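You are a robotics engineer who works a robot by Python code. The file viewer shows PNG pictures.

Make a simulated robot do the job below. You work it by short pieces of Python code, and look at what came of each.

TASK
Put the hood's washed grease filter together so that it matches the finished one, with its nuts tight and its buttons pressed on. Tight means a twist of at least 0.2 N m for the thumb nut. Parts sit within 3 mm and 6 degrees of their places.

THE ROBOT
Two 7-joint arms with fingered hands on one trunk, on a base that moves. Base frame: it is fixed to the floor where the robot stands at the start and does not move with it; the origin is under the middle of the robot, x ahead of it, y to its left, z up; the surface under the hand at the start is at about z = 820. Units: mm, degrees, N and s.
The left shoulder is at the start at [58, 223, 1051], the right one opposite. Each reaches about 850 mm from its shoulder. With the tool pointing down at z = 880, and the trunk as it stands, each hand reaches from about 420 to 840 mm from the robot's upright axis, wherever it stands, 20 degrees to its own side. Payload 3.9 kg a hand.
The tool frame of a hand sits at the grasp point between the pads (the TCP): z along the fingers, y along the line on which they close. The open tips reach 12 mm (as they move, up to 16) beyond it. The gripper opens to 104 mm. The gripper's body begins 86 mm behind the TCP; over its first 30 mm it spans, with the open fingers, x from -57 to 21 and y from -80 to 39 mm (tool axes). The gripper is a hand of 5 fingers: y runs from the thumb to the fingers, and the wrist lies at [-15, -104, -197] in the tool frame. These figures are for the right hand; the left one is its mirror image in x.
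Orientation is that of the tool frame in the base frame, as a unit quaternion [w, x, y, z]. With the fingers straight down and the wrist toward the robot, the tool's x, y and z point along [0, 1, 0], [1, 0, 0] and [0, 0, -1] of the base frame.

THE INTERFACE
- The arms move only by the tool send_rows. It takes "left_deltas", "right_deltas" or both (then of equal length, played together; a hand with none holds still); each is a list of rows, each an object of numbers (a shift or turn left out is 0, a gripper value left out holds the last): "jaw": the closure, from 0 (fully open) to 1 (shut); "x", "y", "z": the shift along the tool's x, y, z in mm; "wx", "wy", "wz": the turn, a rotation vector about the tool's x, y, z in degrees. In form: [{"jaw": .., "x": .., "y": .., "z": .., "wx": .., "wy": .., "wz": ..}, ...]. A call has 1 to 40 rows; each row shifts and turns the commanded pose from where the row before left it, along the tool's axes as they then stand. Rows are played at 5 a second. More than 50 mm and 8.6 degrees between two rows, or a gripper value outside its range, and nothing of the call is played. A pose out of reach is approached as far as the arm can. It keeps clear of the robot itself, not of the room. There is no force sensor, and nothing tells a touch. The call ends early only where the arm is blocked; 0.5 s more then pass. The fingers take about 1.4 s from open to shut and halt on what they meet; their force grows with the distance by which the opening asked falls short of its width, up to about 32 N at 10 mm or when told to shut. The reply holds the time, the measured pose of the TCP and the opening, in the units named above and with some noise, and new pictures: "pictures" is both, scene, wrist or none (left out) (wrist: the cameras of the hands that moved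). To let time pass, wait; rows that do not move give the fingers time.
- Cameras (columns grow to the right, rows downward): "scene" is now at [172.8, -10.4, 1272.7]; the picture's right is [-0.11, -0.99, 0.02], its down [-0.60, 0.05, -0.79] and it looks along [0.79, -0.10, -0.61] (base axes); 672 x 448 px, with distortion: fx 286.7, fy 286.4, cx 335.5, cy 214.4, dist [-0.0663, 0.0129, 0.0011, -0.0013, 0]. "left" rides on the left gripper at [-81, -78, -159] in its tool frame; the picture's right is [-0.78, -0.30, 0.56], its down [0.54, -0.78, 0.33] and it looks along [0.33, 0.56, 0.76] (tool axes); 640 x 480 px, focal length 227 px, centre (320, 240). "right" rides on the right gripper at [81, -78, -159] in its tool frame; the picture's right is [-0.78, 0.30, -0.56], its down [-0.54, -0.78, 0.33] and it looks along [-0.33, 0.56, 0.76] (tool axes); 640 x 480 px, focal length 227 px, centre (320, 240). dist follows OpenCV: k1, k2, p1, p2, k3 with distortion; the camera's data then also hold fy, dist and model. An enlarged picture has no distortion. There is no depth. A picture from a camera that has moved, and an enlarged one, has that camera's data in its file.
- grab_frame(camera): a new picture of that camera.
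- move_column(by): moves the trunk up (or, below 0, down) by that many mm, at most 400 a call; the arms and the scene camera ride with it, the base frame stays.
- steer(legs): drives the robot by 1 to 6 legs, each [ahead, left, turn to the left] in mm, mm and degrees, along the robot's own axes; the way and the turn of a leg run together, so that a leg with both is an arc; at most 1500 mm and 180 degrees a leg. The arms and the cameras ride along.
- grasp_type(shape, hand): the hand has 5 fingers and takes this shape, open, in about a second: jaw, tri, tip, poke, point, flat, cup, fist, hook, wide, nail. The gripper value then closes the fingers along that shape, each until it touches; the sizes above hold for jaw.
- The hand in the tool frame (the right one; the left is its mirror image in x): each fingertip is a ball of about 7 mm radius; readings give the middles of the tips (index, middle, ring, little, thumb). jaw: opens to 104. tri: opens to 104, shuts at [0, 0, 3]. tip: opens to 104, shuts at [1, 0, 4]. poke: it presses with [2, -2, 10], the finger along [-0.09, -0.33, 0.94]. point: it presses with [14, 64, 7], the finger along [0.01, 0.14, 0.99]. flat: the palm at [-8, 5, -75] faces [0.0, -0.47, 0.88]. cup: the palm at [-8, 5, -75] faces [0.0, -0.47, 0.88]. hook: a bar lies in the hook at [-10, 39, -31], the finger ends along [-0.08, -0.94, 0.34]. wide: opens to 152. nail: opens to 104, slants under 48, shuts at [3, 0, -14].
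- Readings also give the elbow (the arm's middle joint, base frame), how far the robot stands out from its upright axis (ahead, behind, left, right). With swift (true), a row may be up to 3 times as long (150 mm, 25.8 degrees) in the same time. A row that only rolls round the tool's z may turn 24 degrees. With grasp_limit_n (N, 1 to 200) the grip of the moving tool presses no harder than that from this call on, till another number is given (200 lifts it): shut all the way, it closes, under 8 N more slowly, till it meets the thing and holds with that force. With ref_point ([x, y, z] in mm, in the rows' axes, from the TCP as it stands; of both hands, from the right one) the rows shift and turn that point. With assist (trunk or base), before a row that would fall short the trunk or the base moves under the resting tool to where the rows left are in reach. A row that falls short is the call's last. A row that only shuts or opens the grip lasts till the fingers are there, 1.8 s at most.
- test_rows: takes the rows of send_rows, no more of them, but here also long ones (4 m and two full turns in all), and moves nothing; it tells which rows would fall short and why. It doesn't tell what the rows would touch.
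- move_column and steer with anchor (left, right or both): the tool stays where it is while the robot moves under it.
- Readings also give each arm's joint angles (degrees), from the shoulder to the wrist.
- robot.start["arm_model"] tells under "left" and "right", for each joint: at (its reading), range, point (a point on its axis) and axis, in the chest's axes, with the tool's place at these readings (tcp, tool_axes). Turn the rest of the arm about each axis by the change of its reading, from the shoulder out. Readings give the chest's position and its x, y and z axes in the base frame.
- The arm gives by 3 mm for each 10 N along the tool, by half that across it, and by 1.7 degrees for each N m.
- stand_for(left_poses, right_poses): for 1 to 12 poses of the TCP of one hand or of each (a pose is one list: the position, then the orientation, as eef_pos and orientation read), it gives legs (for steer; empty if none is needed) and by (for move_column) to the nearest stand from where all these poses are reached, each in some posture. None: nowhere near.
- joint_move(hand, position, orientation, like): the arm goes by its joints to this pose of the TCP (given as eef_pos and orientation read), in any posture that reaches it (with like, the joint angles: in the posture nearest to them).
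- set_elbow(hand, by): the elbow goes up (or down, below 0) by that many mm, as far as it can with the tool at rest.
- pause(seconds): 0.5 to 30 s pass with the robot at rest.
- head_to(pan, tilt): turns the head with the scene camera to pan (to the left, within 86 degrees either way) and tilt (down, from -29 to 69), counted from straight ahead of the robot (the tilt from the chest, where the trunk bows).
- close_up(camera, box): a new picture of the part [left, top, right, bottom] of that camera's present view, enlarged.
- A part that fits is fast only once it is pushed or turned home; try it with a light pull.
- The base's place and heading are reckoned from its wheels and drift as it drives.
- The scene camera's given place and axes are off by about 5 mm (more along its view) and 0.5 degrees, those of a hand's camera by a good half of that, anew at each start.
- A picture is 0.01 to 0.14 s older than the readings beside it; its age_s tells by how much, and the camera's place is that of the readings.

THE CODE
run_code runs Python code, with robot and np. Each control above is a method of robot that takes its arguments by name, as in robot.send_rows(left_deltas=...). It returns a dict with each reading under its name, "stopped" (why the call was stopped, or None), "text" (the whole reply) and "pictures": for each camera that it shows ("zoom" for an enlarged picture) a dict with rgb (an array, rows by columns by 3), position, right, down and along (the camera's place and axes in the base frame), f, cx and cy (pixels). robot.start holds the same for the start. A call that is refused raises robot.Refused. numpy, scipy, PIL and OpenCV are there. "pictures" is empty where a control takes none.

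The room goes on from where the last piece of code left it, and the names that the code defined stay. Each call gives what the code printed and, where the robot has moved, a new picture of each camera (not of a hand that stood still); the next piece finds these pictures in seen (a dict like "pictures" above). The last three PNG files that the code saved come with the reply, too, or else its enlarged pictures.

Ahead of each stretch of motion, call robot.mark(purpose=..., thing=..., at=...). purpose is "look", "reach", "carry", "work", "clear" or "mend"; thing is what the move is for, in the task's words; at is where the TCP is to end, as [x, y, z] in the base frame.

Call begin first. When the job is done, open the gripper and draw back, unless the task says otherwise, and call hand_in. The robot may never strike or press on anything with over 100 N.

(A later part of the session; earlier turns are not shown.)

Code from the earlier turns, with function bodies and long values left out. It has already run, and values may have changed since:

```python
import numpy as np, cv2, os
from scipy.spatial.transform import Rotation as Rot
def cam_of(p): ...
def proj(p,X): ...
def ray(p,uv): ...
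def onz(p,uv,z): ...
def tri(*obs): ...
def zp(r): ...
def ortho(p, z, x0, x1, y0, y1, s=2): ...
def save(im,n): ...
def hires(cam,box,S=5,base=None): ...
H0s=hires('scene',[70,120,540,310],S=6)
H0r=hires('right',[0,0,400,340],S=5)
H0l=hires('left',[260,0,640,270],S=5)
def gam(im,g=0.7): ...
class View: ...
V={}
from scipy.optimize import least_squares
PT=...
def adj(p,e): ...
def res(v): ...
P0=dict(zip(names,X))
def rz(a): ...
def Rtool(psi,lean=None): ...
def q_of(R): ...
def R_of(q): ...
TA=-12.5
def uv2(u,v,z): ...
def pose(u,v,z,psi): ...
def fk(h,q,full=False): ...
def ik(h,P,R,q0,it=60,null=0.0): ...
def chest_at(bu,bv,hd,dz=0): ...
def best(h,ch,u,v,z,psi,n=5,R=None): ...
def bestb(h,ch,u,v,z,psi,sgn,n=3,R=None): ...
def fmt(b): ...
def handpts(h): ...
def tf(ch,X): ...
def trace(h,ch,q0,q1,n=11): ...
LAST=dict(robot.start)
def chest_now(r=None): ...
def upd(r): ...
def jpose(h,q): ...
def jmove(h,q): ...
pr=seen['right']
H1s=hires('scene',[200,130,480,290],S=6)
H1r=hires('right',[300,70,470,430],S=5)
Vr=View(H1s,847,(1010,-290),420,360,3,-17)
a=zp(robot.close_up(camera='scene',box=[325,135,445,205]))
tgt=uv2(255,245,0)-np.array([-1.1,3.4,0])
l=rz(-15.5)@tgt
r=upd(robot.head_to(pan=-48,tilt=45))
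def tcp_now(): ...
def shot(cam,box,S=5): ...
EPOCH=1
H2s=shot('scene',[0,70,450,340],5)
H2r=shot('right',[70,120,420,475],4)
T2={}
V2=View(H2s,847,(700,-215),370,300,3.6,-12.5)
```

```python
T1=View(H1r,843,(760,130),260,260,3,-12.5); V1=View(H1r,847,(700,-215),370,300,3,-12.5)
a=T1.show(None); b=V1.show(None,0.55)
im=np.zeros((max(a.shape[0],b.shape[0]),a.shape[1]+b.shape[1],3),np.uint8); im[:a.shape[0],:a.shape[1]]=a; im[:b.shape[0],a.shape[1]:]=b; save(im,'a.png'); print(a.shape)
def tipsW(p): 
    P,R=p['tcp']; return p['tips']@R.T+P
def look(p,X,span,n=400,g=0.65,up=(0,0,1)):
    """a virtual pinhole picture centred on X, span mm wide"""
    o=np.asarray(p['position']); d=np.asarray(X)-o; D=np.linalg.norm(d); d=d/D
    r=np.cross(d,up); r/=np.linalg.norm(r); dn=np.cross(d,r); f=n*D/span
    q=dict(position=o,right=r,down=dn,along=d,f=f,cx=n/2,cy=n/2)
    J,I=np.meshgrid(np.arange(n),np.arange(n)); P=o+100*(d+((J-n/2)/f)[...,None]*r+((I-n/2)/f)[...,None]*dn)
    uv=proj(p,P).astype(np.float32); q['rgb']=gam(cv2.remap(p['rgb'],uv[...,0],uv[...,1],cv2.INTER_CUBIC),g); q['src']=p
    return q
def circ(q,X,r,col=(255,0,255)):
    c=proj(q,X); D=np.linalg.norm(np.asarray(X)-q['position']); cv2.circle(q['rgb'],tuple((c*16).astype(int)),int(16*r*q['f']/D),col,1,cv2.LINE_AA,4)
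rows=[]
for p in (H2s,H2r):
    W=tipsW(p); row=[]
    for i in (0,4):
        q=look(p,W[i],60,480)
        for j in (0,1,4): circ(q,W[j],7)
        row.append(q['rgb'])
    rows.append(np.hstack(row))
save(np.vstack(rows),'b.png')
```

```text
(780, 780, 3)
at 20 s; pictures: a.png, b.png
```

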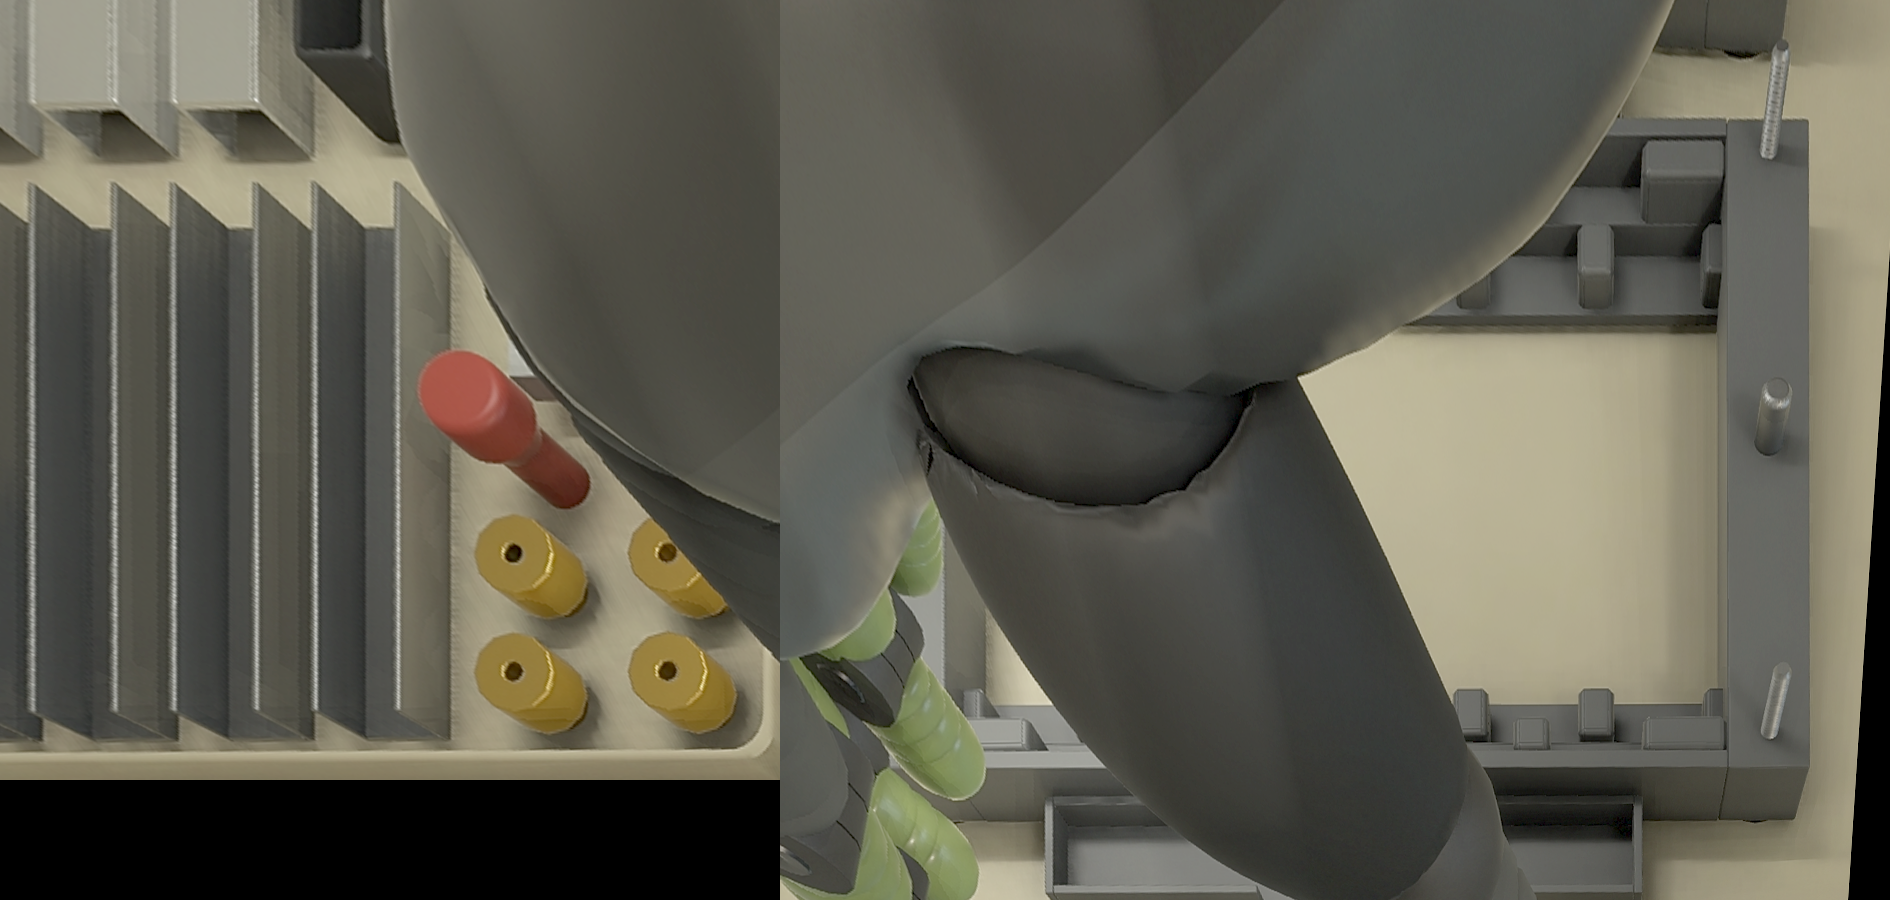

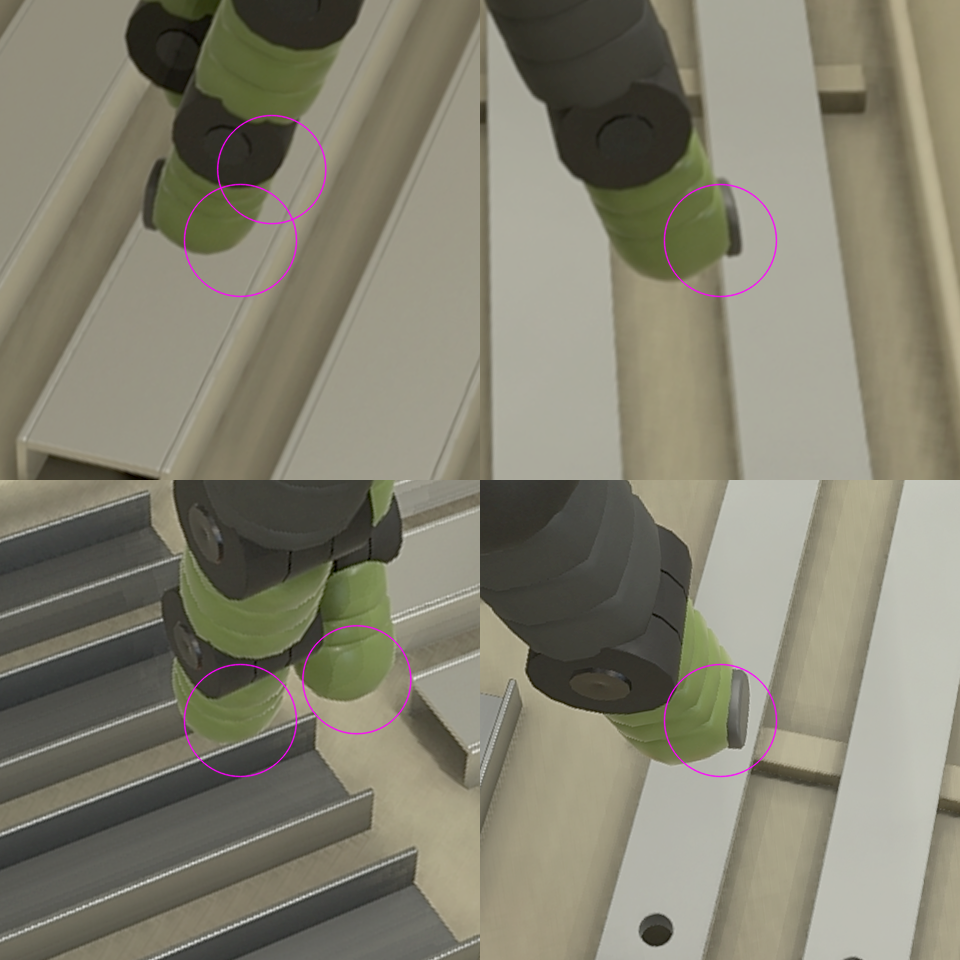

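```python
PICS={'0s':H0s,'0r':H0r,'0l':H0l,'1r':H1r,'2s':H2s,'2r':H2r}
OB=[] # (point, pic, uv, sigma px)
for n in PT:
    vs=PT[n][0]
    for k,xy in zip('srl',PT[n][1:]):
        if xy is not None: OB.append((n,'0'+k,vs[k].uv(*xy),1.5 if n[:2] in('bt','tr','lo','up','hn','hf') else 1))
def add(pic,view,d,s=1.0):
    for n,xy in d.items(): OB.append((n,pic,view.uv(*xy),s*(1.5 if n[:2] in('bt','tr','lo','up','hn','hf') else 1)))
OB=[o for o in OB if o[0]!='lofl']
add('0s',V['s'],dict(FR=(1223,142),NR=(1217,918),NRs=(1118,916),pegR=(1198,465),sNR=(1212,787)))
add('2s',T2['s'],dict(b2f=(1061,190),b1n=(942,941),b2n=(1061,942),nA=(915.5,1127),nB=(1050,1128),nC=(916,1231),nD=(1050,1232),d1fl=(110,790),d1fr=(184,790),d6fl=(738,798),d6fr=(811,799),d6nl=(737,1263),d6nr=(810,1263),d6nlb=(744,1278),d6nrb=(815,1279),l1fl=(111,183),l1nl=(110,719),l5nl=(612,726),l5nr=(688,727),l5nrb=(693,759),btn1=(915,998),btn2=(1053.5,999)))
add('2r',T2['r'],dict(b1f=(944,195),b2f=(1063,194),b1n=(948,947),b2n=(1067,946),nA=(923,1134),nB=(1058,1133),nC=(923,1237),nD=(1058,1236),d1fl=(124,809),d6fl=(744,807),d6fr=(817,806),d6nl=(747,1268),d6nr=(818,1267),l5fl=(616,208),l5nl=(619,739),l5nr=(693,738),l5nrb=(707,755),btn1=(917,1025),btn2=(1057.5,1024)))
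add('2s',V2,dict(FL=(71,115),NL=(69,893),FLs=(169,116),NLs=(165,894),FRs=(1093,132),pegL=(135,460),sNL=(148,802),sFL=(150,67),NLb=(42,935),hnl=(503,1033),hfl=(503,924),lo1=(303,288),lo5=(904,297),up1=(398,184)))
add('1r',T1,dict(nA=(513,552),nB=(668,552),nC=(513,670),nD=(668,670),d6fl=(315,182),d6fr=(397,182),d6nl=(315,709),d6nr=(397,709),d6nrb=(451,740),l5nl=(175,103),l5nr=(259,103),l5nrb=(313,159),btn1=(458,390)))
add('1r',V1,dict(FRs=(947,120),FR=(1029,120),NR=(1029,767),NRs=(947,766),sFR=(1002,46),pegR=(997,388),sNR=(1002,670),lo5=(817,266)))
GROUPS=[['b1f','b2f','b1n','b2n'],['nA','nB','nC','nD'],['d1fl','d1fr','d6fl','d6fr','d6nl','d6nr'],['l1fl','l1nl','l5fl','l5nl','l5nr'],['FL','NL','FLs','NLs','FRs','FR','NR','NRs'],['d6nlb','d6nrb','l5nrb'],['sNL','sFL','sFR','sNR'],['pegL','pegR'],['btn1','btn2']]
MOUNT={'scene':np.zeros(6),'right':np.zeros(6),'left':np.zeros(6)}; EPO={0:np.zeros(3),1:np.zeros(3)}; PP={k:v.copy() for k,v in P0.items()}
def epx(q,e):
    R=rz(e[2]); c=np.array([700,0,0.]); q=dict(q); q['position']=R@(q['position']-c)+c+[e[0],e[1],0]
    for k in ('right','down','along'): q[k]=R@q[k]
    return q
def cal(p): return adj(p,MOUNT[p['cam']])
from scipy.sparse import lil_matrix
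def BA(ref=1,verbose=True,fixpts=False):
    names=sorted({o[0] for o in OB}); pics=sorted({o[1] for o in OB}); cams=['scene','right','left']; eps=[e for e in EPO if e!=ref]
    for n in names:
        if n not in PP: PP[n]=tri(*[(epx(cal(PICS[k]),EPO[PICS[k]['ep']]),uv) for m,k,uv,s in OB if m==n])[0]
    ni={n:i for i,n in enumerate(names)}
    by={k:(np.array([ni[o[0]] for o in OB if o[1]==k]),np.array([o[2] for o in OB if o[1]==k]),np.array([o[3] for o in OB if o[1]==k])) for k in pics}
    a=18;b=a+3*len(eps);c=b+6*len(pics)
    def unpack(v):
        M=dict(zip(cams,v[:18].reshape(3,6))); E=dict(zip(eps,v[a:b].reshape(-1,3))); E[ref]=np.zeros(3)
        return M,E,dict(zip(pics,v[b:c].reshape(-1,6))),v[c:].reshape(-1,3)
    def f(v):
        M,E,N,X=unpack(v); r=[]
        for k in pics:
            p=PICS[k]; q=epx(adj(p,M[p['cam']]+N[k]),E[p['ep']]); i,uv,s=by[k]
            r.append(((proj(q,X[i])-uv)/(s[:,None]*0.8)).ravel())
        r.append(M['scene']/[4,4,7,.4,.4,.4]); r.append(M['right']/[2.3,2.3,3.5,.25,.25,.25]); r.append(M['left']/[2.3,2.3,3.5,.25,.25,.25])
        for k in pics: r.append(N[k]/[.25,.25,.25,.06,.06,.06])
        for e in eps: r.append(E[e]/[15,15,1.5])
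        for g in GROUPS:
            z=X[[ni[n] for n in g if n in ni],2]
            if len(z)>1: r.append((z-z.mean())/0.2)
        return np.concatenate(r)
    v0=np.r_[np.concatenate([MOUNT[k] for k in cams]),np.concatenate([EPO[e] for e in eps]),np.zeros(6*len(pics)),np.concatenate([PP[n] for n in names])]
    s=least_squares(f,v0,loss='soft_l1',f_scale=2,x_scale='jac',max_nfev=30)
    M,E,N,X=unpack(s.x); MOUNT.update(M); EPO.update(E); PP.update(dict(zip(names,X)))
    sd=np.sqrt(np.diag(np.linalg.pinv(s.jac.T@s.jac)))
    if verbose:
        for i,k in enumerate(cams): print(k,M[k].round(2),'+-',sd[6*i:6*i+6].round(2))
        print('epochs',{e:E[e].round(2) for e in eps}); j=0
        for k in pics:
            n=2*len(by[k][0]); rr=s.fun[j:j+n]; j+=n; print(k,'rms',np.sqrt(np.mean(rr**2)).round(2),'max',np.abs(rr).max().round(1),N[k].round(2))
        print('pt sd',sd[c:].reshape(-1,3)[ni['nA']].round(2))
    return N
N=BA()
def T_(X): return (rz(-TA)@np.asarray(X,float).T).T
for n in sorted(PP): print(n,T_(PP[n]).round(1),end='; ')
```

```text
scene [ 4.27 -0.34 -3.2   0.35  0.46 -0.48] +- [0.84 1.59 1.36 0.07 0.1  0.1 ]
right [ 1.4   2.13 -5.9  -0.14  0.15  0.13] +- [1.2  0.63 1.6  0.08 0.07 0.1 ]
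left [-0.83  1.36 -0.81  0.21  0.08  0.14] +- [1.02 0.96 1.77 0.1  0.09 0.11]
epochs {0: array([4.39, 2.13, 0.18])}
0l rms 0.42 max 1.4 [-0.01  0.02 -0.    0.01  0.    0.01]
0r rms 0.53 max 2.9 [ 0.12 -0.04 -0.37  0.    0.   -0.07]
0s rms 0.5 max 2.2 [ 0.1   0.1  -0.01  0.02  0.05 -0.01]
1r rms 0.65 max 2.2 [0.1  0.01 0.23 0.02 0.06 0.07]
2r rms 0.54 max 1.3 [-0.21  0.05  0.07 -0.03 -0.05  0.01]
2s rms 0.66 max 2.4 [-0.08 -0.1   0.01 -0.01 -0.04 -0.  ]
pt sd [0.59 0.63 2.42]
FL [850.7  98.6 848.5]; FLs [850.7  71.  848.5]; FR [ 850.2 -220.2  848.5]; FRs [ 850.5 -192.5  848.5]; NL [632.5  98.9 848.5]; NLb [632.2  98.9 827. ]; NLs [632.4  71.5 848.5]; NR [ 631.8 -219.7  848.5]; NRs [ 632.  -192.1  848.5]; b1f [1031.5  242.3  844.7]; b1n [740.3 242.  844.7]; b2f [1031.8  196.4  844.7]; b2n [740.5 196.  844.7]; btn1 [707.  251.8 859.3]; btn2 [707.2 200.  859.3]; d1fl [795.3 560.8 843.8]; d1fr [795.4 532.6 843.8]; d6fl [795.4 320.9 843.8]; d6fr [795.5 292.8 843.8]; d6nl [616.6 320.5 843.7]; d6nlb [616.7 320.  830.9]; d6nr [616.7 292.6 843.7]; d6nrb [616.6 291.9 830.8]; hfl [630.  -30.2 839.2]; hfr [630.3 -90.5 838.3]; hnl [598.5 -29.3 840.5]; hnr [598.8 -89.9 839.4]; l1fl [1028.7  561.6  843.4]; l1nl [822.4 561.  843.4]; l5fl [1028.6  369.8  843.5]; l5nl [822.6 369.2 843.4]; l5nr [822.5 340.5 843.4]; l5nrb [822.6 340.8 830.7]; lo1 [814.3  27.1 837.8]; lo1b [813.1  27.1 829.5]; lo5 [ 814.5 -148.7  837.6]; lofl [797.7  68.9 836.5]; nA [668.3 251.8 845.1]; nB [668.3 199.9 845.1]; nC [628.3 251.8 845.1]; nD [628.4 199.9 845. ]; pegL [742.2  85.4 862.1]; pegR [ 741.7 -206.3  862.1]; sFL [839.5  85.2 870.8]; sFR [ 838.6 -206.2  870.8]; sNL [643.8  85.5 870.8]; sNR [ 642.9 -205.7  870.8]; trfl [1024.7  316.1  851.3]; trnl [828.3 316.  851.1]; trnr [827.5 291.6 851.5]; trnrb [827.5 291.9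 831.2]; up1 [833.5   5.3 848.1]; up1b [832.9   4.9 836.9];
at 20 s; pictures: none, as the robot has not moved
```

```python
def tipview(ps,idx=(0,4),span=44,n=440,name='b.png'):
    rows=[];Q=[]
    for p in ps:
        W=tipsW(p); row=[]; qq=[]
        for i in idx:
            q=look(cal(p),W[i],span,n); qq.append(q)
            for j in (0,1,4): circ(q,W[j],7)
            row.append(q['rgb'])
        rows.append(np.hstack(row)); Q.append(qq)
    save(np.vstack(rows),name); return Q
Q=tipview((H2s,H2r))
```

```text
at 20 s; pictures: b.png
```

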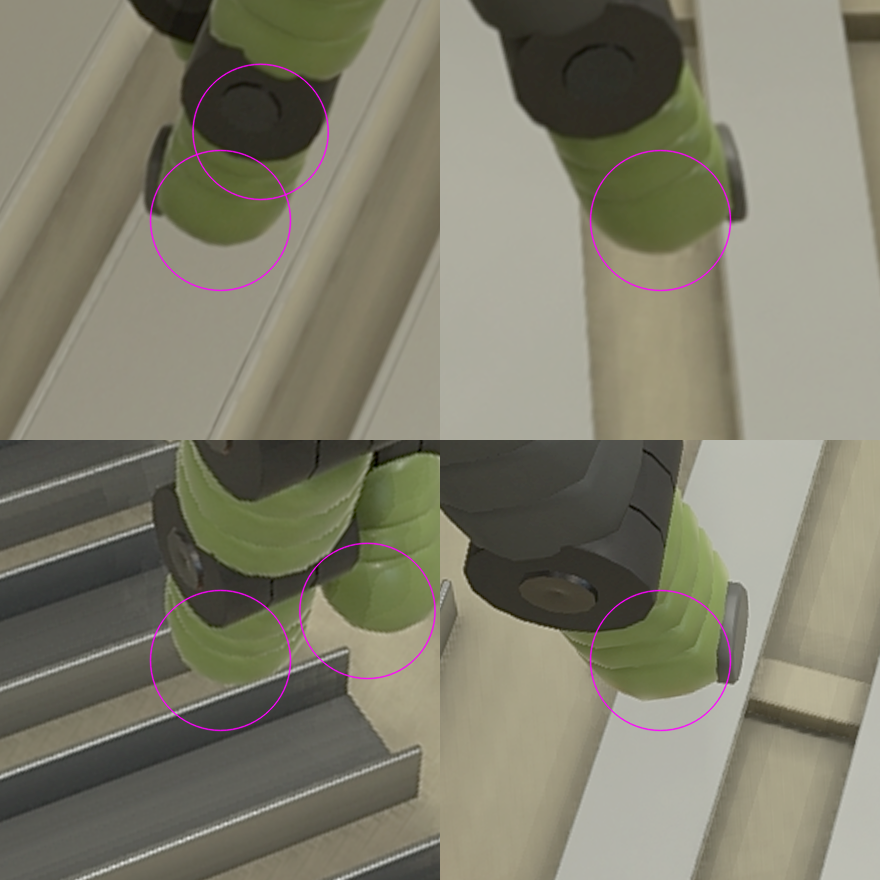

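```python
TIPOB=[] # (pic, tip index, uv, sigma mm)
def addtip(pic,q,i,xy,s=0.7):
    o,d=ray(q,xy); TIPOB.append((pic,i,proj(q['src'],o+200*d),s))
addtip('2s',Q[0][0],0,(226,180)); addtip('2s',Q[0][1],4,(215,183)); addtip('2r',Q[1][0],0,(236,181)); addtip('2r',Q[1][0],1,(382,134)); addtip('2r',Q[1][1],4,(217,190))
def BA(ref=1,verbose=True):
    names=sorted({o[0] for o in OB}); pics=sorted({o[1] for o in OB}); cams=['scene','right','left']; eps=[e for e in EPO if e!=ref]
    for n in names:
        if n not in PP: PP[n]=tri(*[(epx(cal(PICS[k]),EPO[PICS[k]['ep']]),uv) for m,k,uv,s in OB if m==n])[0]
    ni={n:i for i,n in enumerate(names)}
    by={k:(np.array([ni[o[0]] for o in OB if o[1]==k]),np.array([o[2] for o in OB if o[1]==k]),np.array([o[3] for o in OB if o[1]==k])) for k in pics}
    a=18;b=a+3*len(eps);c=b+6*len(pics)
    def unpack(v):
        M=dict(zip(cams,v[:18].reshape(3,6))); E=dict(zip(eps,v[a:b].reshape(-1,3))); E[ref]=np.zeros(3)
        return M,E,dict(zip(pics,v[b:c].reshape(-1,6))),v[c:].reshape(-1,3)
    def f(v):
        M,E,N,X=unpack(v); r=[]
        for k in pics:
            p=PICS[k]; q=epx(adj(p,M[p['cam']]+N[k]),E[p['ep']]); i,uv,s=by[k]
            r.append(((proj(q,X[i])-uv)/(s[:,None]*0.8)).ravel())
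        r.append(M['scene']/[4,4,7,.4,.4,.4]); r.append(M['right']/[2.3,2.3,3.5,.25,.25,.25]); r.append(M['left']/[2.3,2.3,3.5,.25,.25,.25])
        for k in pics: r.append(N[k]/[.25,.25,.25,.06,.06,.06])
        for e in eps: r.append(E[e]/[15,15,1.5])
        for g in GROUPS:
            z=X[[ni[n] for n in g if n in ni],2]
            if len(z)>1: r.append((z-z.mean())/0.2)
        for k,i,uv,s in TIPOB:
            p=PICS[k]; q=adj(p,M[p['cam']]); W=tipsW(p)[i]; r.append((proj(q,W)-uv)*np.linalg.norm(W-q['position'])/q['f']/s)
        return np.concatenate(r)
    v0=np.r_[np.concatenate([MOUNT[k] for k in cams]),np.concatenate([EPO[e] for e in eps]),np.zeros(6*len(pics)),np.concatenate([PP[n] for n in names])]
    s=least_squares(f,v0,loss='soft_l1',f_scale=2,x_scale='jac',max_nfev=30)
    M,E,N,X=unpack(s.x); MOUNT.update(M); EPO.update(E); PP.update(dict(zip(names,X)))
    sd=np.sqrt(np.diag(np.linalg.pinv(s.jac.T@s.jac)))
    if verbose:
        for i,k in enumerate(cams): print(k,M[k].round(2),'+-',sd[6*i:6*i+6].round(2))
        print('epochs',{e:E[e].round(2) for e in eps}); j=0
        for k in pics:
            n=2*len(by[k][0]); rr=s.fun[j:j+n]; j+=n; print(k,'rms',np.sqrt(np.mean(rr**2)).round(2),'max',np.abs(rr).max().round(1),N[k].round(2))
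        print('pt sd',sd[c:].reshape(-1,3)[ni['nA']].round(2),'tips',s.fun[-2*len(TIPOB):].round(1))
    return N
N=BA()
for n in sorted(PP): print(n,T_(PP[n]).round(1),end='; ')
```

```text
scene [ 3.59  3.06 -0.89  0.32  0.52 -0.44] +- [0.73 0.58 0.73 0.07 0.09 0.09]
right [-1.58  3.14 -2.7  -0.16  0.13  0.18] +- [0.41 0.37 0.61 0.07 0.07 0.09]
left [0.62 3.01 2.59 0.2  0.12 0.19] +- [0.77 0.69 0.84 0.1  0.09 0.1 ]
epochs {0: array([3.18, 1.91, 0.17])}
0l rms 0.42 max 1.4 [0.01 0.03 0.01 0.01 0.01 0.01]
0r rms 0.54 max 2.9 [ 0.27  0.04 -0.47 -0.02  0.03 -0.08]
0s rms 0.51 max 2.2 [ 0.01  0.12 -0.09  0.02  0.02 -0.01]
1r rms 0.66 max 2.3 [0.2  0.01 0.36 0.02 0.09 0.06]
2r rms 0.53 max 1.3 [-0.22  0.01  0.08 -0.02 -0.04  0.02]
2s rms 0.65 max 2.4 [-0.06 -0.08  0.08 -0.02 -0.04 -0.01]
pt sd [0.55 0.45 1.  ] tips [-0.1  0.3  0.9 -0.5 -1.4 -0.7 -1.  -0.6 -0.6  0.9]
FL [849.8  98.4 843.7]; FLs [849.8  70.8 843.7]; FR [ 849.  -220.8  843.6]; FRs [ 849.4 -193.1  843.6]; NL [631.4  98.9 843.7]; NLb [631.1  98.9 822.1]; NLs [631.2  71.4 843.7]; NR [ 630.4 -220.1  843.7]; NRs [ 630.6 -192.5  843.7]; b1f [1030.9  242.1  839.7]; b1n [739.6 242.1 839.8]; b2f [1031.1  196.1  839.7]; b2n [739.7 196.1 839.8]; btn1 [706.2 251.9 854.4]; btn2 [706.3 200.1 854.3]; d1fl [794.9 561.2 838.8]; d1fr [794.9 533.  838.8]; d6fl [794.7 321.1 838.9]; d6fr [794.8 292.9 838.9]; d6nl [615.7 320.8 838.7]; d6nlb [615.9 320.4 825.9]; d6nr [615.8 292.9 838.8]; d6nrb [615.7 292.2 825.9]; hfl [628.7 -30.4 834.4]; hfr [628.9 -90.7 833.6]; hnl [597.2 -29.5 835.8]; hnr [597.4 -90.1 834.7]; l1fl [1028.4  561.7  838.5]; l1nl [822.  561.5 838.4]; l5fl [1028.1  369.7  838.5]; l5nl [822.  369.4 838.4]; l5nr [821.9 340.6 838.5]; l5nrb [822.  340.9 825.7]; lo1 [813.2  26.8 832.9]; lo1b [812.1  26.9 824.5]; lo5 [ 813.3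 -149.2  832.8]; lofl [797.7  68.9 836.5]; nA [667.4 252.  840.2]; nB [667.3 200.  840.1]; nC [627.4 252.  840.2]; nD [627.4 200.  840.1]; pegL [741.2  85.3 857.2]; pegR [ 740.4 -206.8  857.2]; sFL [838.6  85.  865.9]; sFR [ 837.4 -206.8  866. ]; sNL [642.7  85.4 865.9]; sNR [ 641.6 -206.1  865.9]; trfl [1024.3  316.   846.2]; trnl [827.7 316.1 846.1]; trnr [826.8 291.7 846.5]; trnrb [826.8 292.  826.2]; up1 [832.5   5.  843.2]; up1b [831.9   4.6 832. ];
at 20 s; pictures: none, as the robot has not moved
```

```python
from scipy.spatial.transform import Slerp
from scipy.interpolate import PchipInterpolator
CMD={'P':tcp_now()[0],'R':Rtool(np.degrees(np.arctan2(tcp_now()[1][1,1],tcp_now()[1][0,1]))),'jaw':0.0}
def RT(psi): return Rtool(psi+TA)
def psi_of(R): return np.degrees(np.arctan2(R[1,1],R[0,1]))-TA
def mkrows(poses,jaws=None):
    P,R=CMD['P'].copy(),CMD['R'].copy(); rows=[]
    for i,(Pn,Rn) in enumerate(poses):
        d=R.T@(Pn-P); w=np.degrees(Rot.from_matrix(R.T@Rn).as_rotvec())
        row=dict(zip(('x','y','z','wx','wy','wz'),[round(float(a),3) for a in np.r_[d,w]]))
        if jaws is not None and jaws[i] is not None: row['jaw']=float(jaws[i])
        rows.append(row); P,R=Pn,Rn
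    return rows
def path(way,step=42,astep=8,smooth=True,ease=True):
    """way: list of (point in table frame, R or psi or None); a rounded path through them"""
    Ps=[CMD['P']];Rs=[CMD['R']]
    for X,R in way:
        Ps.append(rz(TA)@np.asarray(X,float)); Rs.append(Rs[-1] if R is None else (RT(R) if np.isscalar(R) else R))
    Ps=np.array(Ps); RR=Rot.from_matrix(np.array(Rs))
    L=[max(np.linalg.norm(Ps[i+1]-Ps[i])/step,np.degrees((RR[i].inv()*RR[i+1]).magnitude())/astep,1e-3) for i in range(len(Ps)-1)]
    s=np.r_[0,np.cumsum(L)]; sl=Slerp(s,RR)
    fP=PchipInterpolator(s,Ps) if (smooth and len(s)>2) else (lambda t: np.array([np.interp(t,s,Ps[:,k]) for k in range(3)]).T)
    n=max(1,int(np.ceil(s[-1])))
    while True:
        t=np.linspace(0,1,n+1)
        if ease and n>2: t=0.55*t+0.45*(3*t**2-2*t**3)
        t=np.clip(t*s[-1],0,s[-1]); P=fP(t); R=sl(t)
        if np.linalg.norm(np.diff(P,axis=0),axis=1).max()<=min(step*1.15,49.5) and max(np.degrees((R[i].inv()*R[i+1]).magnitude()) for i in range(n))<=astep*1.06: break
        n+=1
    return [(P[i],R[i].as_matrix()) for i in range(1,n+1)]
def state(tag=''):
    P,R=tcp_now(); e=np.degrees(Rot.from_matrix(R@CMD['R'].T).as_rotvec())
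    print(tag,'t',LAST['t'],'tcp',T_(P).round(1),'psi',round(psi_of(R),2),'err',T_(P-CMD['P']).round(1),T_(e).round(2),'gap',LAST['right_finger_gap'],'tips',[LAST['right_fingertips'][i] for i in (0,1,4)],'q',np.round(LAST['right_joint angles']).astype(int).tolist(),'elb',T_(LAST['right_elbow']).round())
def play(poses,jaws=None,tag='',test=True,**kw):
    rows=mkrows(poses,jaws)
    if test and len(rows)<=40:
        t=robot.test_rows(right_deltas=rows)
        if 'would fall short' in t['text']: print(t['text']); raise RuntimeError('would fall short')
    for i in range(0,len(rows),40):
        r=upd(robot.send_rows(right_deltas=rows[i:i+40],**kw))
        CMD['P'],CMD['R']=poses[min(i+40,len(rows))-1]
        if r['stopped']: print('STOPPED',r['stopped'],r['text']); state(tag); raise RuntimeError('stopped')
    if jaws is not None:
        j=[x for x in jaws if x is not None]
        if j: CMD['jaw']=j[-1]
    if tag is not None: state(tag)
    return r
def go(way,jaw=None,jawat=0,tag='',step=42,astep=8,**kw):
    ps=path(way,step,astep); js=None
    if jaw is not None: js=[None]*len(ps); js[min(int(jawat*len(ps)),len(ps)-1)]=jaw
    return play(ps,js,tag,**kw)
def grip(j,tag='',**kw): return play([(CMD['P'],CMD['R'])],[j],tag,test=False,**kw)
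def mark(purpose,thing,X): robot.mark(purpose=purpose,thing=thing,at=[float(a) for a in rz(TA)@np.asarray(X,float)])
mark('reach','first lower channel (dark baffle)',(730,293.3,840))
r=go([((730,293.3,872),90)],jaw=0.88,step=25)
print(robot.test_rows(right_deltas=[dict(z=30)])['text'])
H3r=shot('right',[130,150,400,420],5); H3s=shot('scene',[100,130,310,300],6)
Q=tipview((H3s,H3r),idx=(0,),span=90,n=700)
```

```text
t 22.0 tcp [731.7 293.1 872. ] psi 90.1 err [ 1.7 -0.2  0. ] [-0.13  0.1   0.1 ] gap 14.6 tips [[8.9, 14.1, 4.2], [-9.4, 13.5, 4.3], [-0.8, -15.8, 3.6]] q [80, 63, -64, 119, 92, -65, -9] elb [ 686. -100. 1010.]
every row is in reach
right fingertips at the last pose, as now bent (base frame): [[770.0, 143.0, 838.0], [788.0, 139.0, 838.0], [799.0, 114.0, 897.0], [809.0, 111.0, 904.0], [773.0, 112.0, 839.0]]
at 22 s; pictures: scene, right, b.png
```

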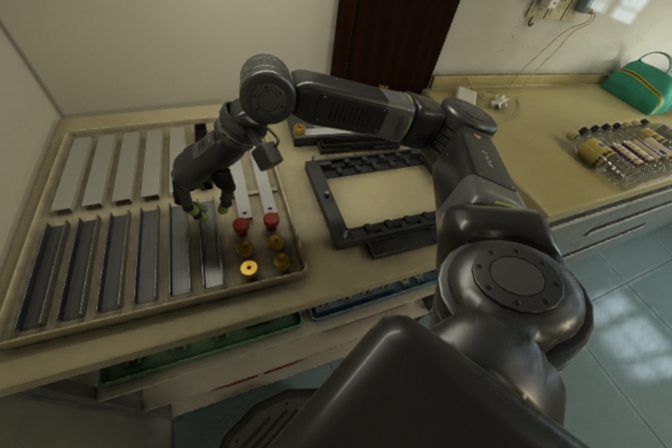

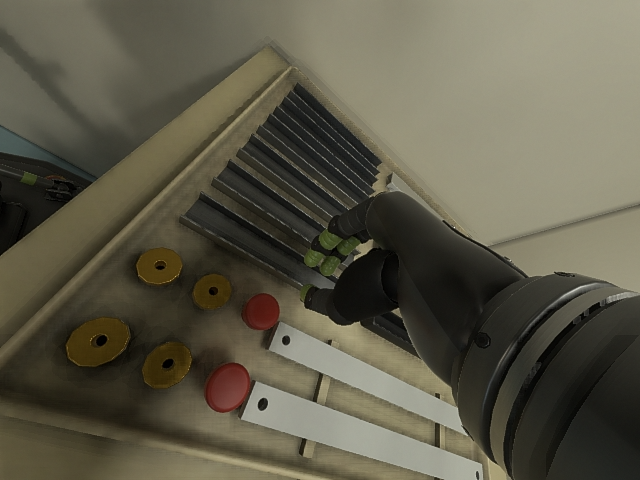

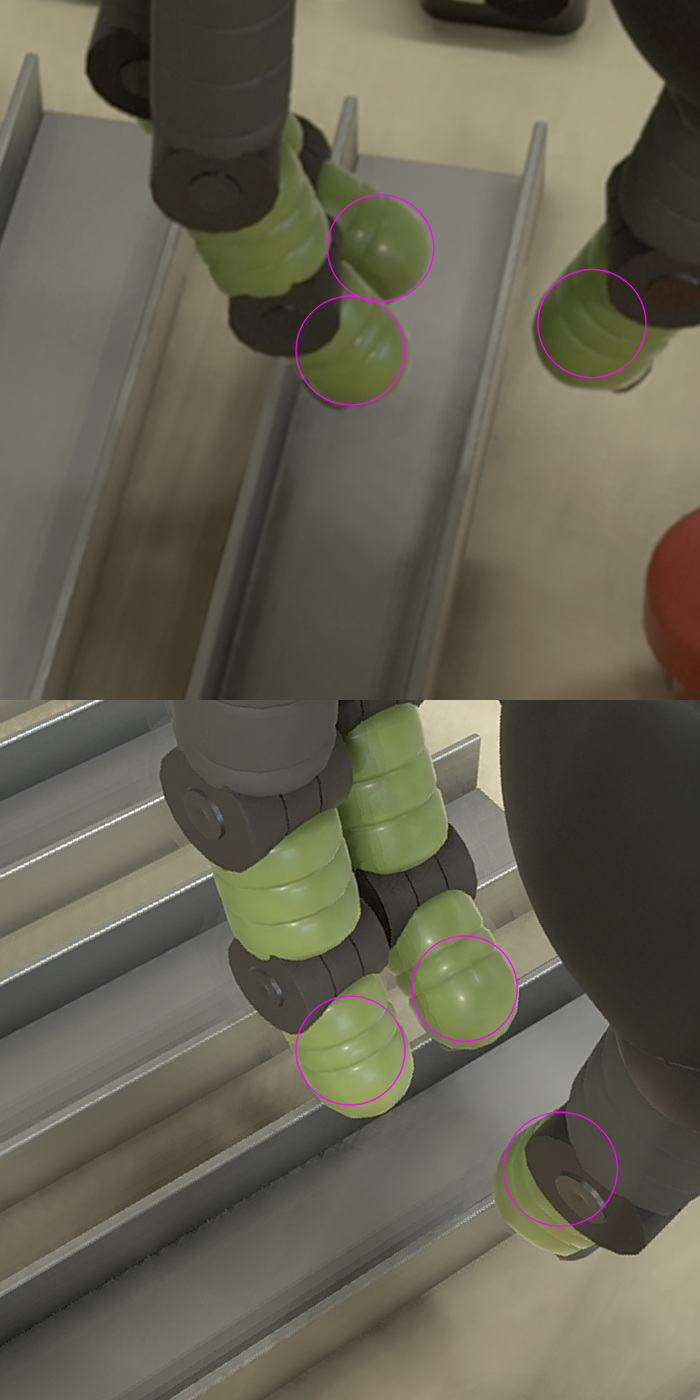

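```python
H3r=shot('right',[50,150,400,470],4)
addtip('3s',Q[0][0],0,(356,354),1); addtip('3s',Q[0][0],1,(381,249),1); addtip('3s',Q[0][0],4,(592,330),1)
addtip('3r',Q[1][0],0,(360,364),1); addtip('3r',Q[1][0],1,(468,296),1); addtip('3r',Q[1][0],4,(556,492),1.5)
PICS['3s']=H3s; PICS['3r']=Q[1][0]['src']
# the tip picks were made on calibrated copies: same pixels, so keep the raw picture
H3r_small={**Q[1][0]['src']}
for k in ('position','right','down','along'): H3r_small[k]=H3r[k]
PICS['3r']=H3r_small; PICS['3R']=H3r
T3={k:View(cal(p),839.5,uv2(705,275,0),230,230,4.5,TA) for k,p in zip('sr',(H3s,H3r))}
pts=[PP[n] for n in PP]
save(np.hstack([T3[k].show(None,0.6,pts=pts) for k in 'sr']),'a.png')
```

```text
at 22 s; pictures: none, as the robot has not moved
```

View /workdir/runs/start0/a.png

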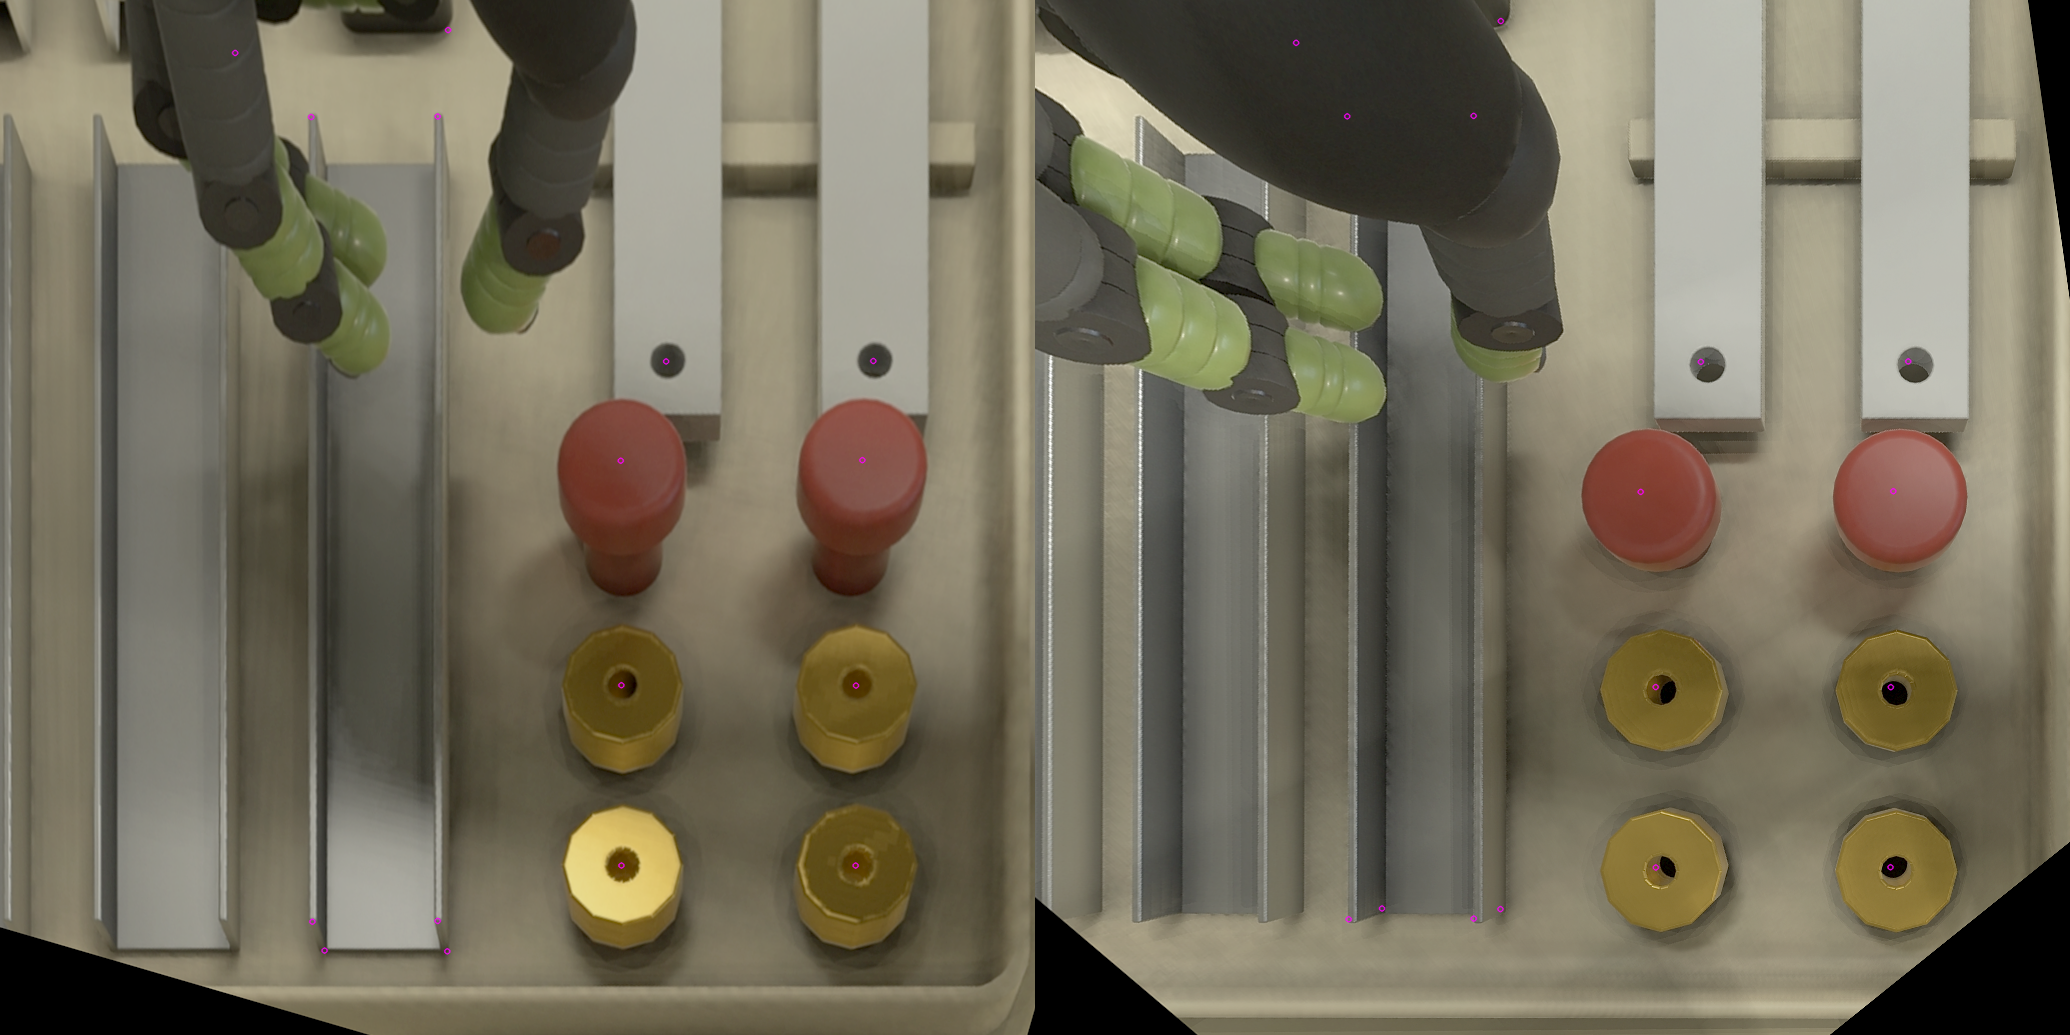

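```python
o=1035
add('3R',T3['r'],{k:(x-o,y) for k,(x,y) in dict(b1n=(1707.5,364.5),b2n=(1915,365),nA=(1661,690.5),nB=(1896,690.5),nC=(1661,871),nD=(1896,871),d6nl=(1352,921),d6nr=(1477,921),d6nrb=(1507,913),btn1=(1648,495),btn2=(1900,495)).items()},1.5)
add('3s',T3['s'],dict(b1n=(667.5,360.5),b2n=(874.5,360.5),nA=(622,685),nB=(856.5,685),nC=(622.5,864.5),nD=(856.5,864.5),d6fl=(312,116),d6fr=(438,116),d6nl=(312,919),d6nr=(438,919),btn1=(621.5,460),btn2=(863,460)),1.2)
N=BA()
for n in ['FL','FR','NL','NR','nA','nD','d6nl','d6nr','d6fr','d6nrb','d1fl','l1fl','b1n','b1f']: print(n,T_(PP[n]).round(1),end='; ')
g=robot.grab_frame(camera='right'); print(g['text']); 
# camera pose in the tool frame, as given
for k in ('2r','3R'):
    p=PICS[k]; P,R=p['tcp']; print(R.T@(p['position']-P),R.T@p['along'],R.T@p['right'])
```

```text
scene [ 3.82  2.65 -0.56  0.32  0.48 -0.5 ] +- [0.69 0.54 0.65 0.06 0.08 0.08]
right [-1.12  2.83 -2.66 -0.15  0.1   0.11] +- [0.37 0.34 0.57 0.07 0.07 0.09]
left [0.82 2.68 2.49 0.16 0.13 0.15] +- [0.74 0.67 0.79 0.09 0.09 0.1 ]
epochs {0: array([3.53, 1.63, 0.15])}
0l rms 0.41 max 1.4 [0.01 0.03 0.01 0.01 0.01 0.01]
0r rms 0.53 max 2.6 [ 0.16  0.07 -0.52 -0.03  0.01 -0.09]
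0s rms 0.51 max 2.2 [ 0.03  0.08 -0.03  0.01  0.02 -0.01]
1r rms 0.66 max 2.3 [0.22 0.02 0.3  0.03 0.09 0.08]
2r rms 0.54 max 1.2 [-0.48  0.11 -0.14 -0.08 -0.1   0.05]
2s rms 0.7 max 2.8 [-0.01 -0.1   0.1  -0.02  0.01  0.  ]
3R rms 0.51 max 1.1 [ 0.24 -0.15  0.31  0.06  0.05 -0.04]
3s rms 0.29 max 0.8 [ 0.04  0.04 -0.03  0.    0.02 -0.01]
pt sd [0.44 0.36 0.78] tips [-0.2  0.5  0.9 -0.2 -1.9 -0.2 -1.4 -0.  -1.3  1.4 -1.1 -0.1 -0.2  0.
 -0.4 -0.7  0.6 -1.6  0.3 -0.6  1.6 -0.4]
FL [849.2  98.3 844.6]; FR [ 848.7 -220.3  844.6]; NL [631.3  98.7 844.6]; NR [ 630.5 -219.7  844.6]; nA [667.  251.5 841.1]; nD [627.3 199.6 841. ]; d6nl [615.6 320.2 839.6]; d6nr [615.7 292.4 839.6]; d6fr [794.2 292.4 839.7]; d6nrb [615.3 291.4 826.9]; d1fl [793.9 559.9 839.7]; l1fl [1026.7  560.4  839.4]; b1n [739.1 241.6 840.7]; b1f [1029.7  241.8  840.7]; taken
[  78.82483269  -78.72491717 -159.7602365 ] [-0.33341948  0.55771069  0.76012515] [-0.77610751  0.29537177 -0.55714688]
[  80.3647669   -79.90651594 -158.98202084] [-0.3356329   0.55469986  0.76135315] [-0.77799079  0.29246798 -0.55605109]
at 22 s; pictures: none, as the robot has not moved
```

```python
g=robot.grab_frame(camera='right'); print(g.keys())
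for p in (seen['right'],g['pictures']['right'],H3r,H0r,H1r): print(np.round(p['position'],2),np.round(p['along'],4),p.get('age_s'))
for p,rd in ((robot.start['pictures']['right'],robot.start),):
    P,R=np.array(rd['right_eef_pos']),R_of(rd['right_orientation']); print(R.T@(p['position']-P),R.T@p['along'],R.T@p['right'])
p=H1r;P,R=p['tcp'];print(R.T@(p['position']-P),R.T@p['along'],R.T@p['right'])
r=upd(robot.pause(seconds=0.5)); state()
p=robot.grab_frame(camera='right')['pictures']['right']; P,R=tcp_now(); print(np.round(p['position'],2),R.T@(p['position']-P),R.T@p['along'],R.T@p['right'])
print(LAST['right_orientation'],LAST['right_eef_pos'])
```

```text
dict_keys(['stopped', 'text', 'taken', 'pictures'])
[ 682.5   67.3 1031.3] [ 0.4452  0.4683 -0.7632] 0.034
[ 682.5   67.3 1031.3] [ 0.4452  0.4683 -0.7632] 0.034
[ 682.5   67.3 1031.3] [ 0.4453  0.4683 -0.7632] None
[ 433.8  -66.3 1278. ] [ 0.554  -0.3342 -0.7625] None
[ 317.  -212.5 1159.6] [ 0.554   0.3346 -0.7623] None
[  79.27736799  -78.32263201 -157.4016653 ] [-0.33302172  0.55507828  0.76218744] [-0.77718594  0.29601406 -0.55532053]
[  79.84421809  -79.12640763 -159.18524572] [-0.33291737  0.55629301  0.76138303] [-0.77582575  0.2973499  -0.5564867 ]
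 t 22.5 tcp [731.6 293.2 872.5] psi 90.1 err [ 1.6 -0.1  0.5] [-0.01  0.11  0.1 ] gap 11.6 tips [[8.5, 7.9, 2.2], [-9.9, 9.0, 2.6], [1.1, -4.6, 0.2]] q [80, 63, -64, 119, 92, -65, -8] elb [ 686. -100. 1010.]
[ 682.2   67.4 1031.6] [  80.59422697  -79.63297436 -158.92284283] [-0.33630553  0.55388813  0.76171307] [-0.77733967  0.29331256 -0.5566103 ]
[-0.001, 0.108, 0.994, 0.0] [777.7, 127.9, 872.5]
at 22 s; pictures: scene
```

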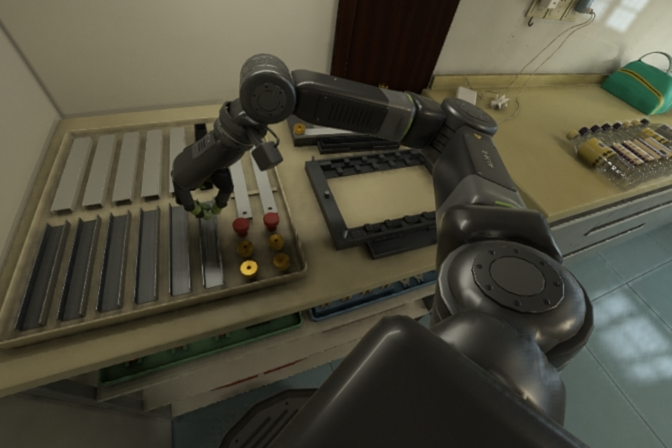

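```python
H0r['tcp']=(np.array(robot.start['right_eef_pos']),R_of(robot.start['right_orientation']))
CAMT=np.array([80,-79,-159.]); A_=np.array([-0.3335,0.5555,0.7615]); R_=np.array([-0.7768,0.2955,-0.556]); A_/=np.linalg.norm(A_); R_-=A_*(A_@R_); R_/=np.linalg.norm(R_); D_=np.cross(A_,R_)
def fromtcp(p):
    q=dict(p); P,R=p['tcp']; q['position']=P+R@CAMT; q['right']=R@R_; q['down']=R@D_; q['along']=R@A_; return q
PICS_given=dict(PICS); M_given={k:v.copy() for k,v in MOUNT.items()}; PP_given=dict(PP)
for k in PICS:
    if PICS[k]['cam']=='right': PICS[k]=fromtcp(PICS[k])
N=BA()
for n in ['FL','FR','NL','NR','nA','nD','d6nl','d6nr','d6fr','d6nrb','d1fl','l1fl','b1n','b1f']: print(n,T_(PP[n]).round(1),end='; ')
H4r=fromtcp(shot('right',[250,200,380,330],5)); H4s=shot('scene',[150,170,260,245],6)
Q=tipview((H4s,H4r),idx=(0,),span=80,n=600,name='c.png')
```

```text
scene [ 3.87  2.95 -1.31  0.39  0.49 -0.55] +- [0.68 0.53 0.63 0.06 0.08 0.08]
right [-0.88  2.73 -2.9  -0.15  0.2  -0.  ] +- [0.34 0.33 0.55 0.07 0.07 0.08]
left [0.24 3.23 2.05 0.21 0.13 0.07] +- [0.72 0.65 0.78 0.09 0.09 0.1 ]
epochs {0: array([3.26, 1.51, 0.17])}
0l rms 0.43 max 1.5 [0.   0.03 0.01 0.01 0.01 0.  ]
0r rms 0.47 max 1.9 [-0.04  0.03  0.13 -0.04 -0.04 -0.03]
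0s rms 0.5 max 2.1 [-0.03  0.03 -0.07  0.01  0.01 -0.  ]
1r rms 0.63 max 2.1 [ 0.11  0.   -0.05  0.03  0.04  0.01]
2r rms 0.52 max 1.1 [ 0.06 -0.08 -0.04  0.03  0.02 -0.01]
2s rms 0.69 max 2.9 [-0.04 -0.09  0.05  0.   -0.02  0.  ]
3R rms 0.48 max 1.3 [-0.13  0.05 -0.01 -0.03 -0.01  0.03]
3s rms 0.31 max 0.7 [-0.01  0.02 -0.03  0.01 -0.01 -0.01]
pt sd [0.42 0.34 0.75] tips [ 0.6  0.6  1.3  0.2 -0.3 -0.5  0.1 -0.3  0.3  1.  -0.9  0.   0.   0.1
 -0.2 -0.5 -0.3 -0.7 -0.7  0.5  0.8  0.3]
FL [850.2  98.4 844.8]; FR [ 850.3 -220.8  844.8]; NL [631.7  98.6 844.8]; NR [ 631.1 -220.3  844.8]; nA [667.3 251.8 841.1]; nD [627.6 199.7 840.9]; d6nl [615.7 320.5 839.6]; d6nr [615.9 292.6 839.6]; d6fr [794.8 292.9 839.7]; d6nrb [615.4 291.6 826.9]; d1fl [794.1 560.9 839.6]; l1fl [1027.6  561.8  839.4]; b1n [739.5 241.9 840.8]; b1f [1031.3  242.5  840.8];
at 22 s; pictures: c.png
```

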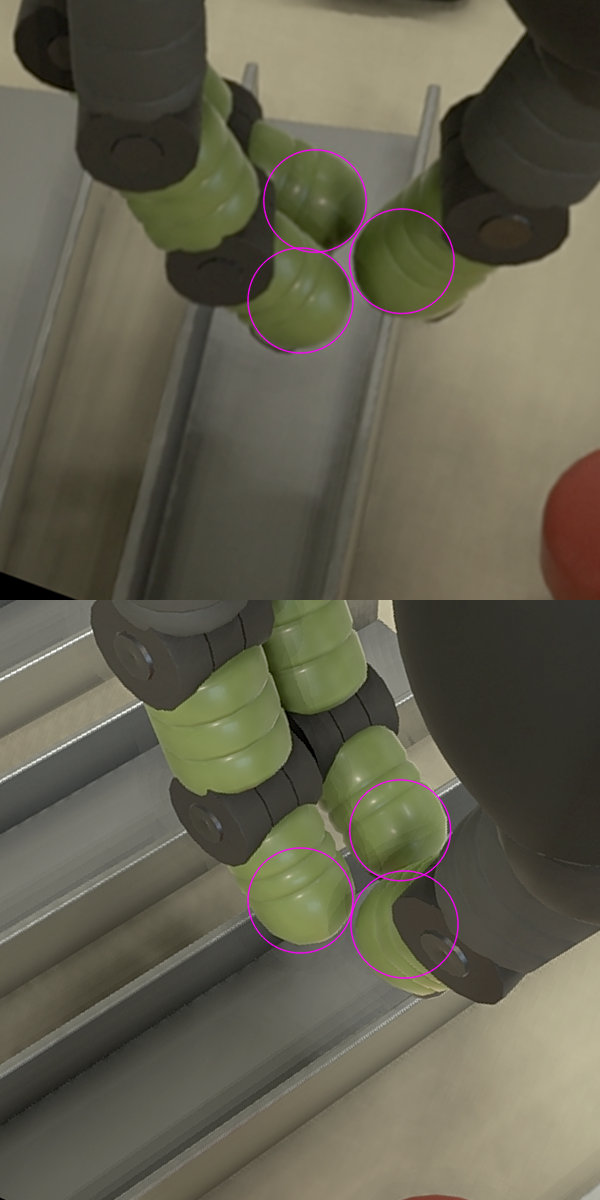

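```python
def shot(cam,box,S=5):
    p=hires(cam,box,S); p['tcp']=tcp_now(); p['tips']=np.array(LAST['right_fingertips']); p['ep']=EPOCH
    return fromtcp(p) if cam=='right' else p
r=grip(0.83); print(LAST['right_fingertips'])
r=upd(robot.pause(seconds=0.6)); state(); print(LAST['right_fingertips'])
```

```text
t 23.0 tcp [732.4 293.2 872.4] psi 90.1 err [ 2.4 -0.1  0.4] [-0.01  0.11  0.1 ] gap 16.7 tips [[7.7, 16.2, 3.8], [-9.0, 14.3, 3.5], [-0.5, -16.8, 3.5]] q [80, 63, -64, 119, 92, -65, -8] elb [ 686. -102. 1010.]
[[7.7, 16.2, 3.8], [-9.0, 14.3, 3.5], [-25.2, -7.3, -55.2], [-36.0, -8.0, -61.3], [-0.5, -16.8, 3.5]]
 t 23.6 tcp [732.4 293.2 872.4] psi 90.1 err [ 2.4 -0.1  0.4] [-0.01  0.11  0.1 ] gap 16.7 tips [[8.7, 16.6, 3.4], [-9.0, 14.3, 3.5], [-0.5, -16.8, 3.5]] q [80, 63, -64, 119, 92, -65, -8] elb [ 686. -102. 1010.]
[[8.7, 16.6, 3.4], [-9.0, 14.3, 3.5], [-25.2, -7.3, -55.2], [-36.0, -8.0, -61.3], [-0.5, -16.8, 3.5]]
at 24 s; pictures: scene, right
```

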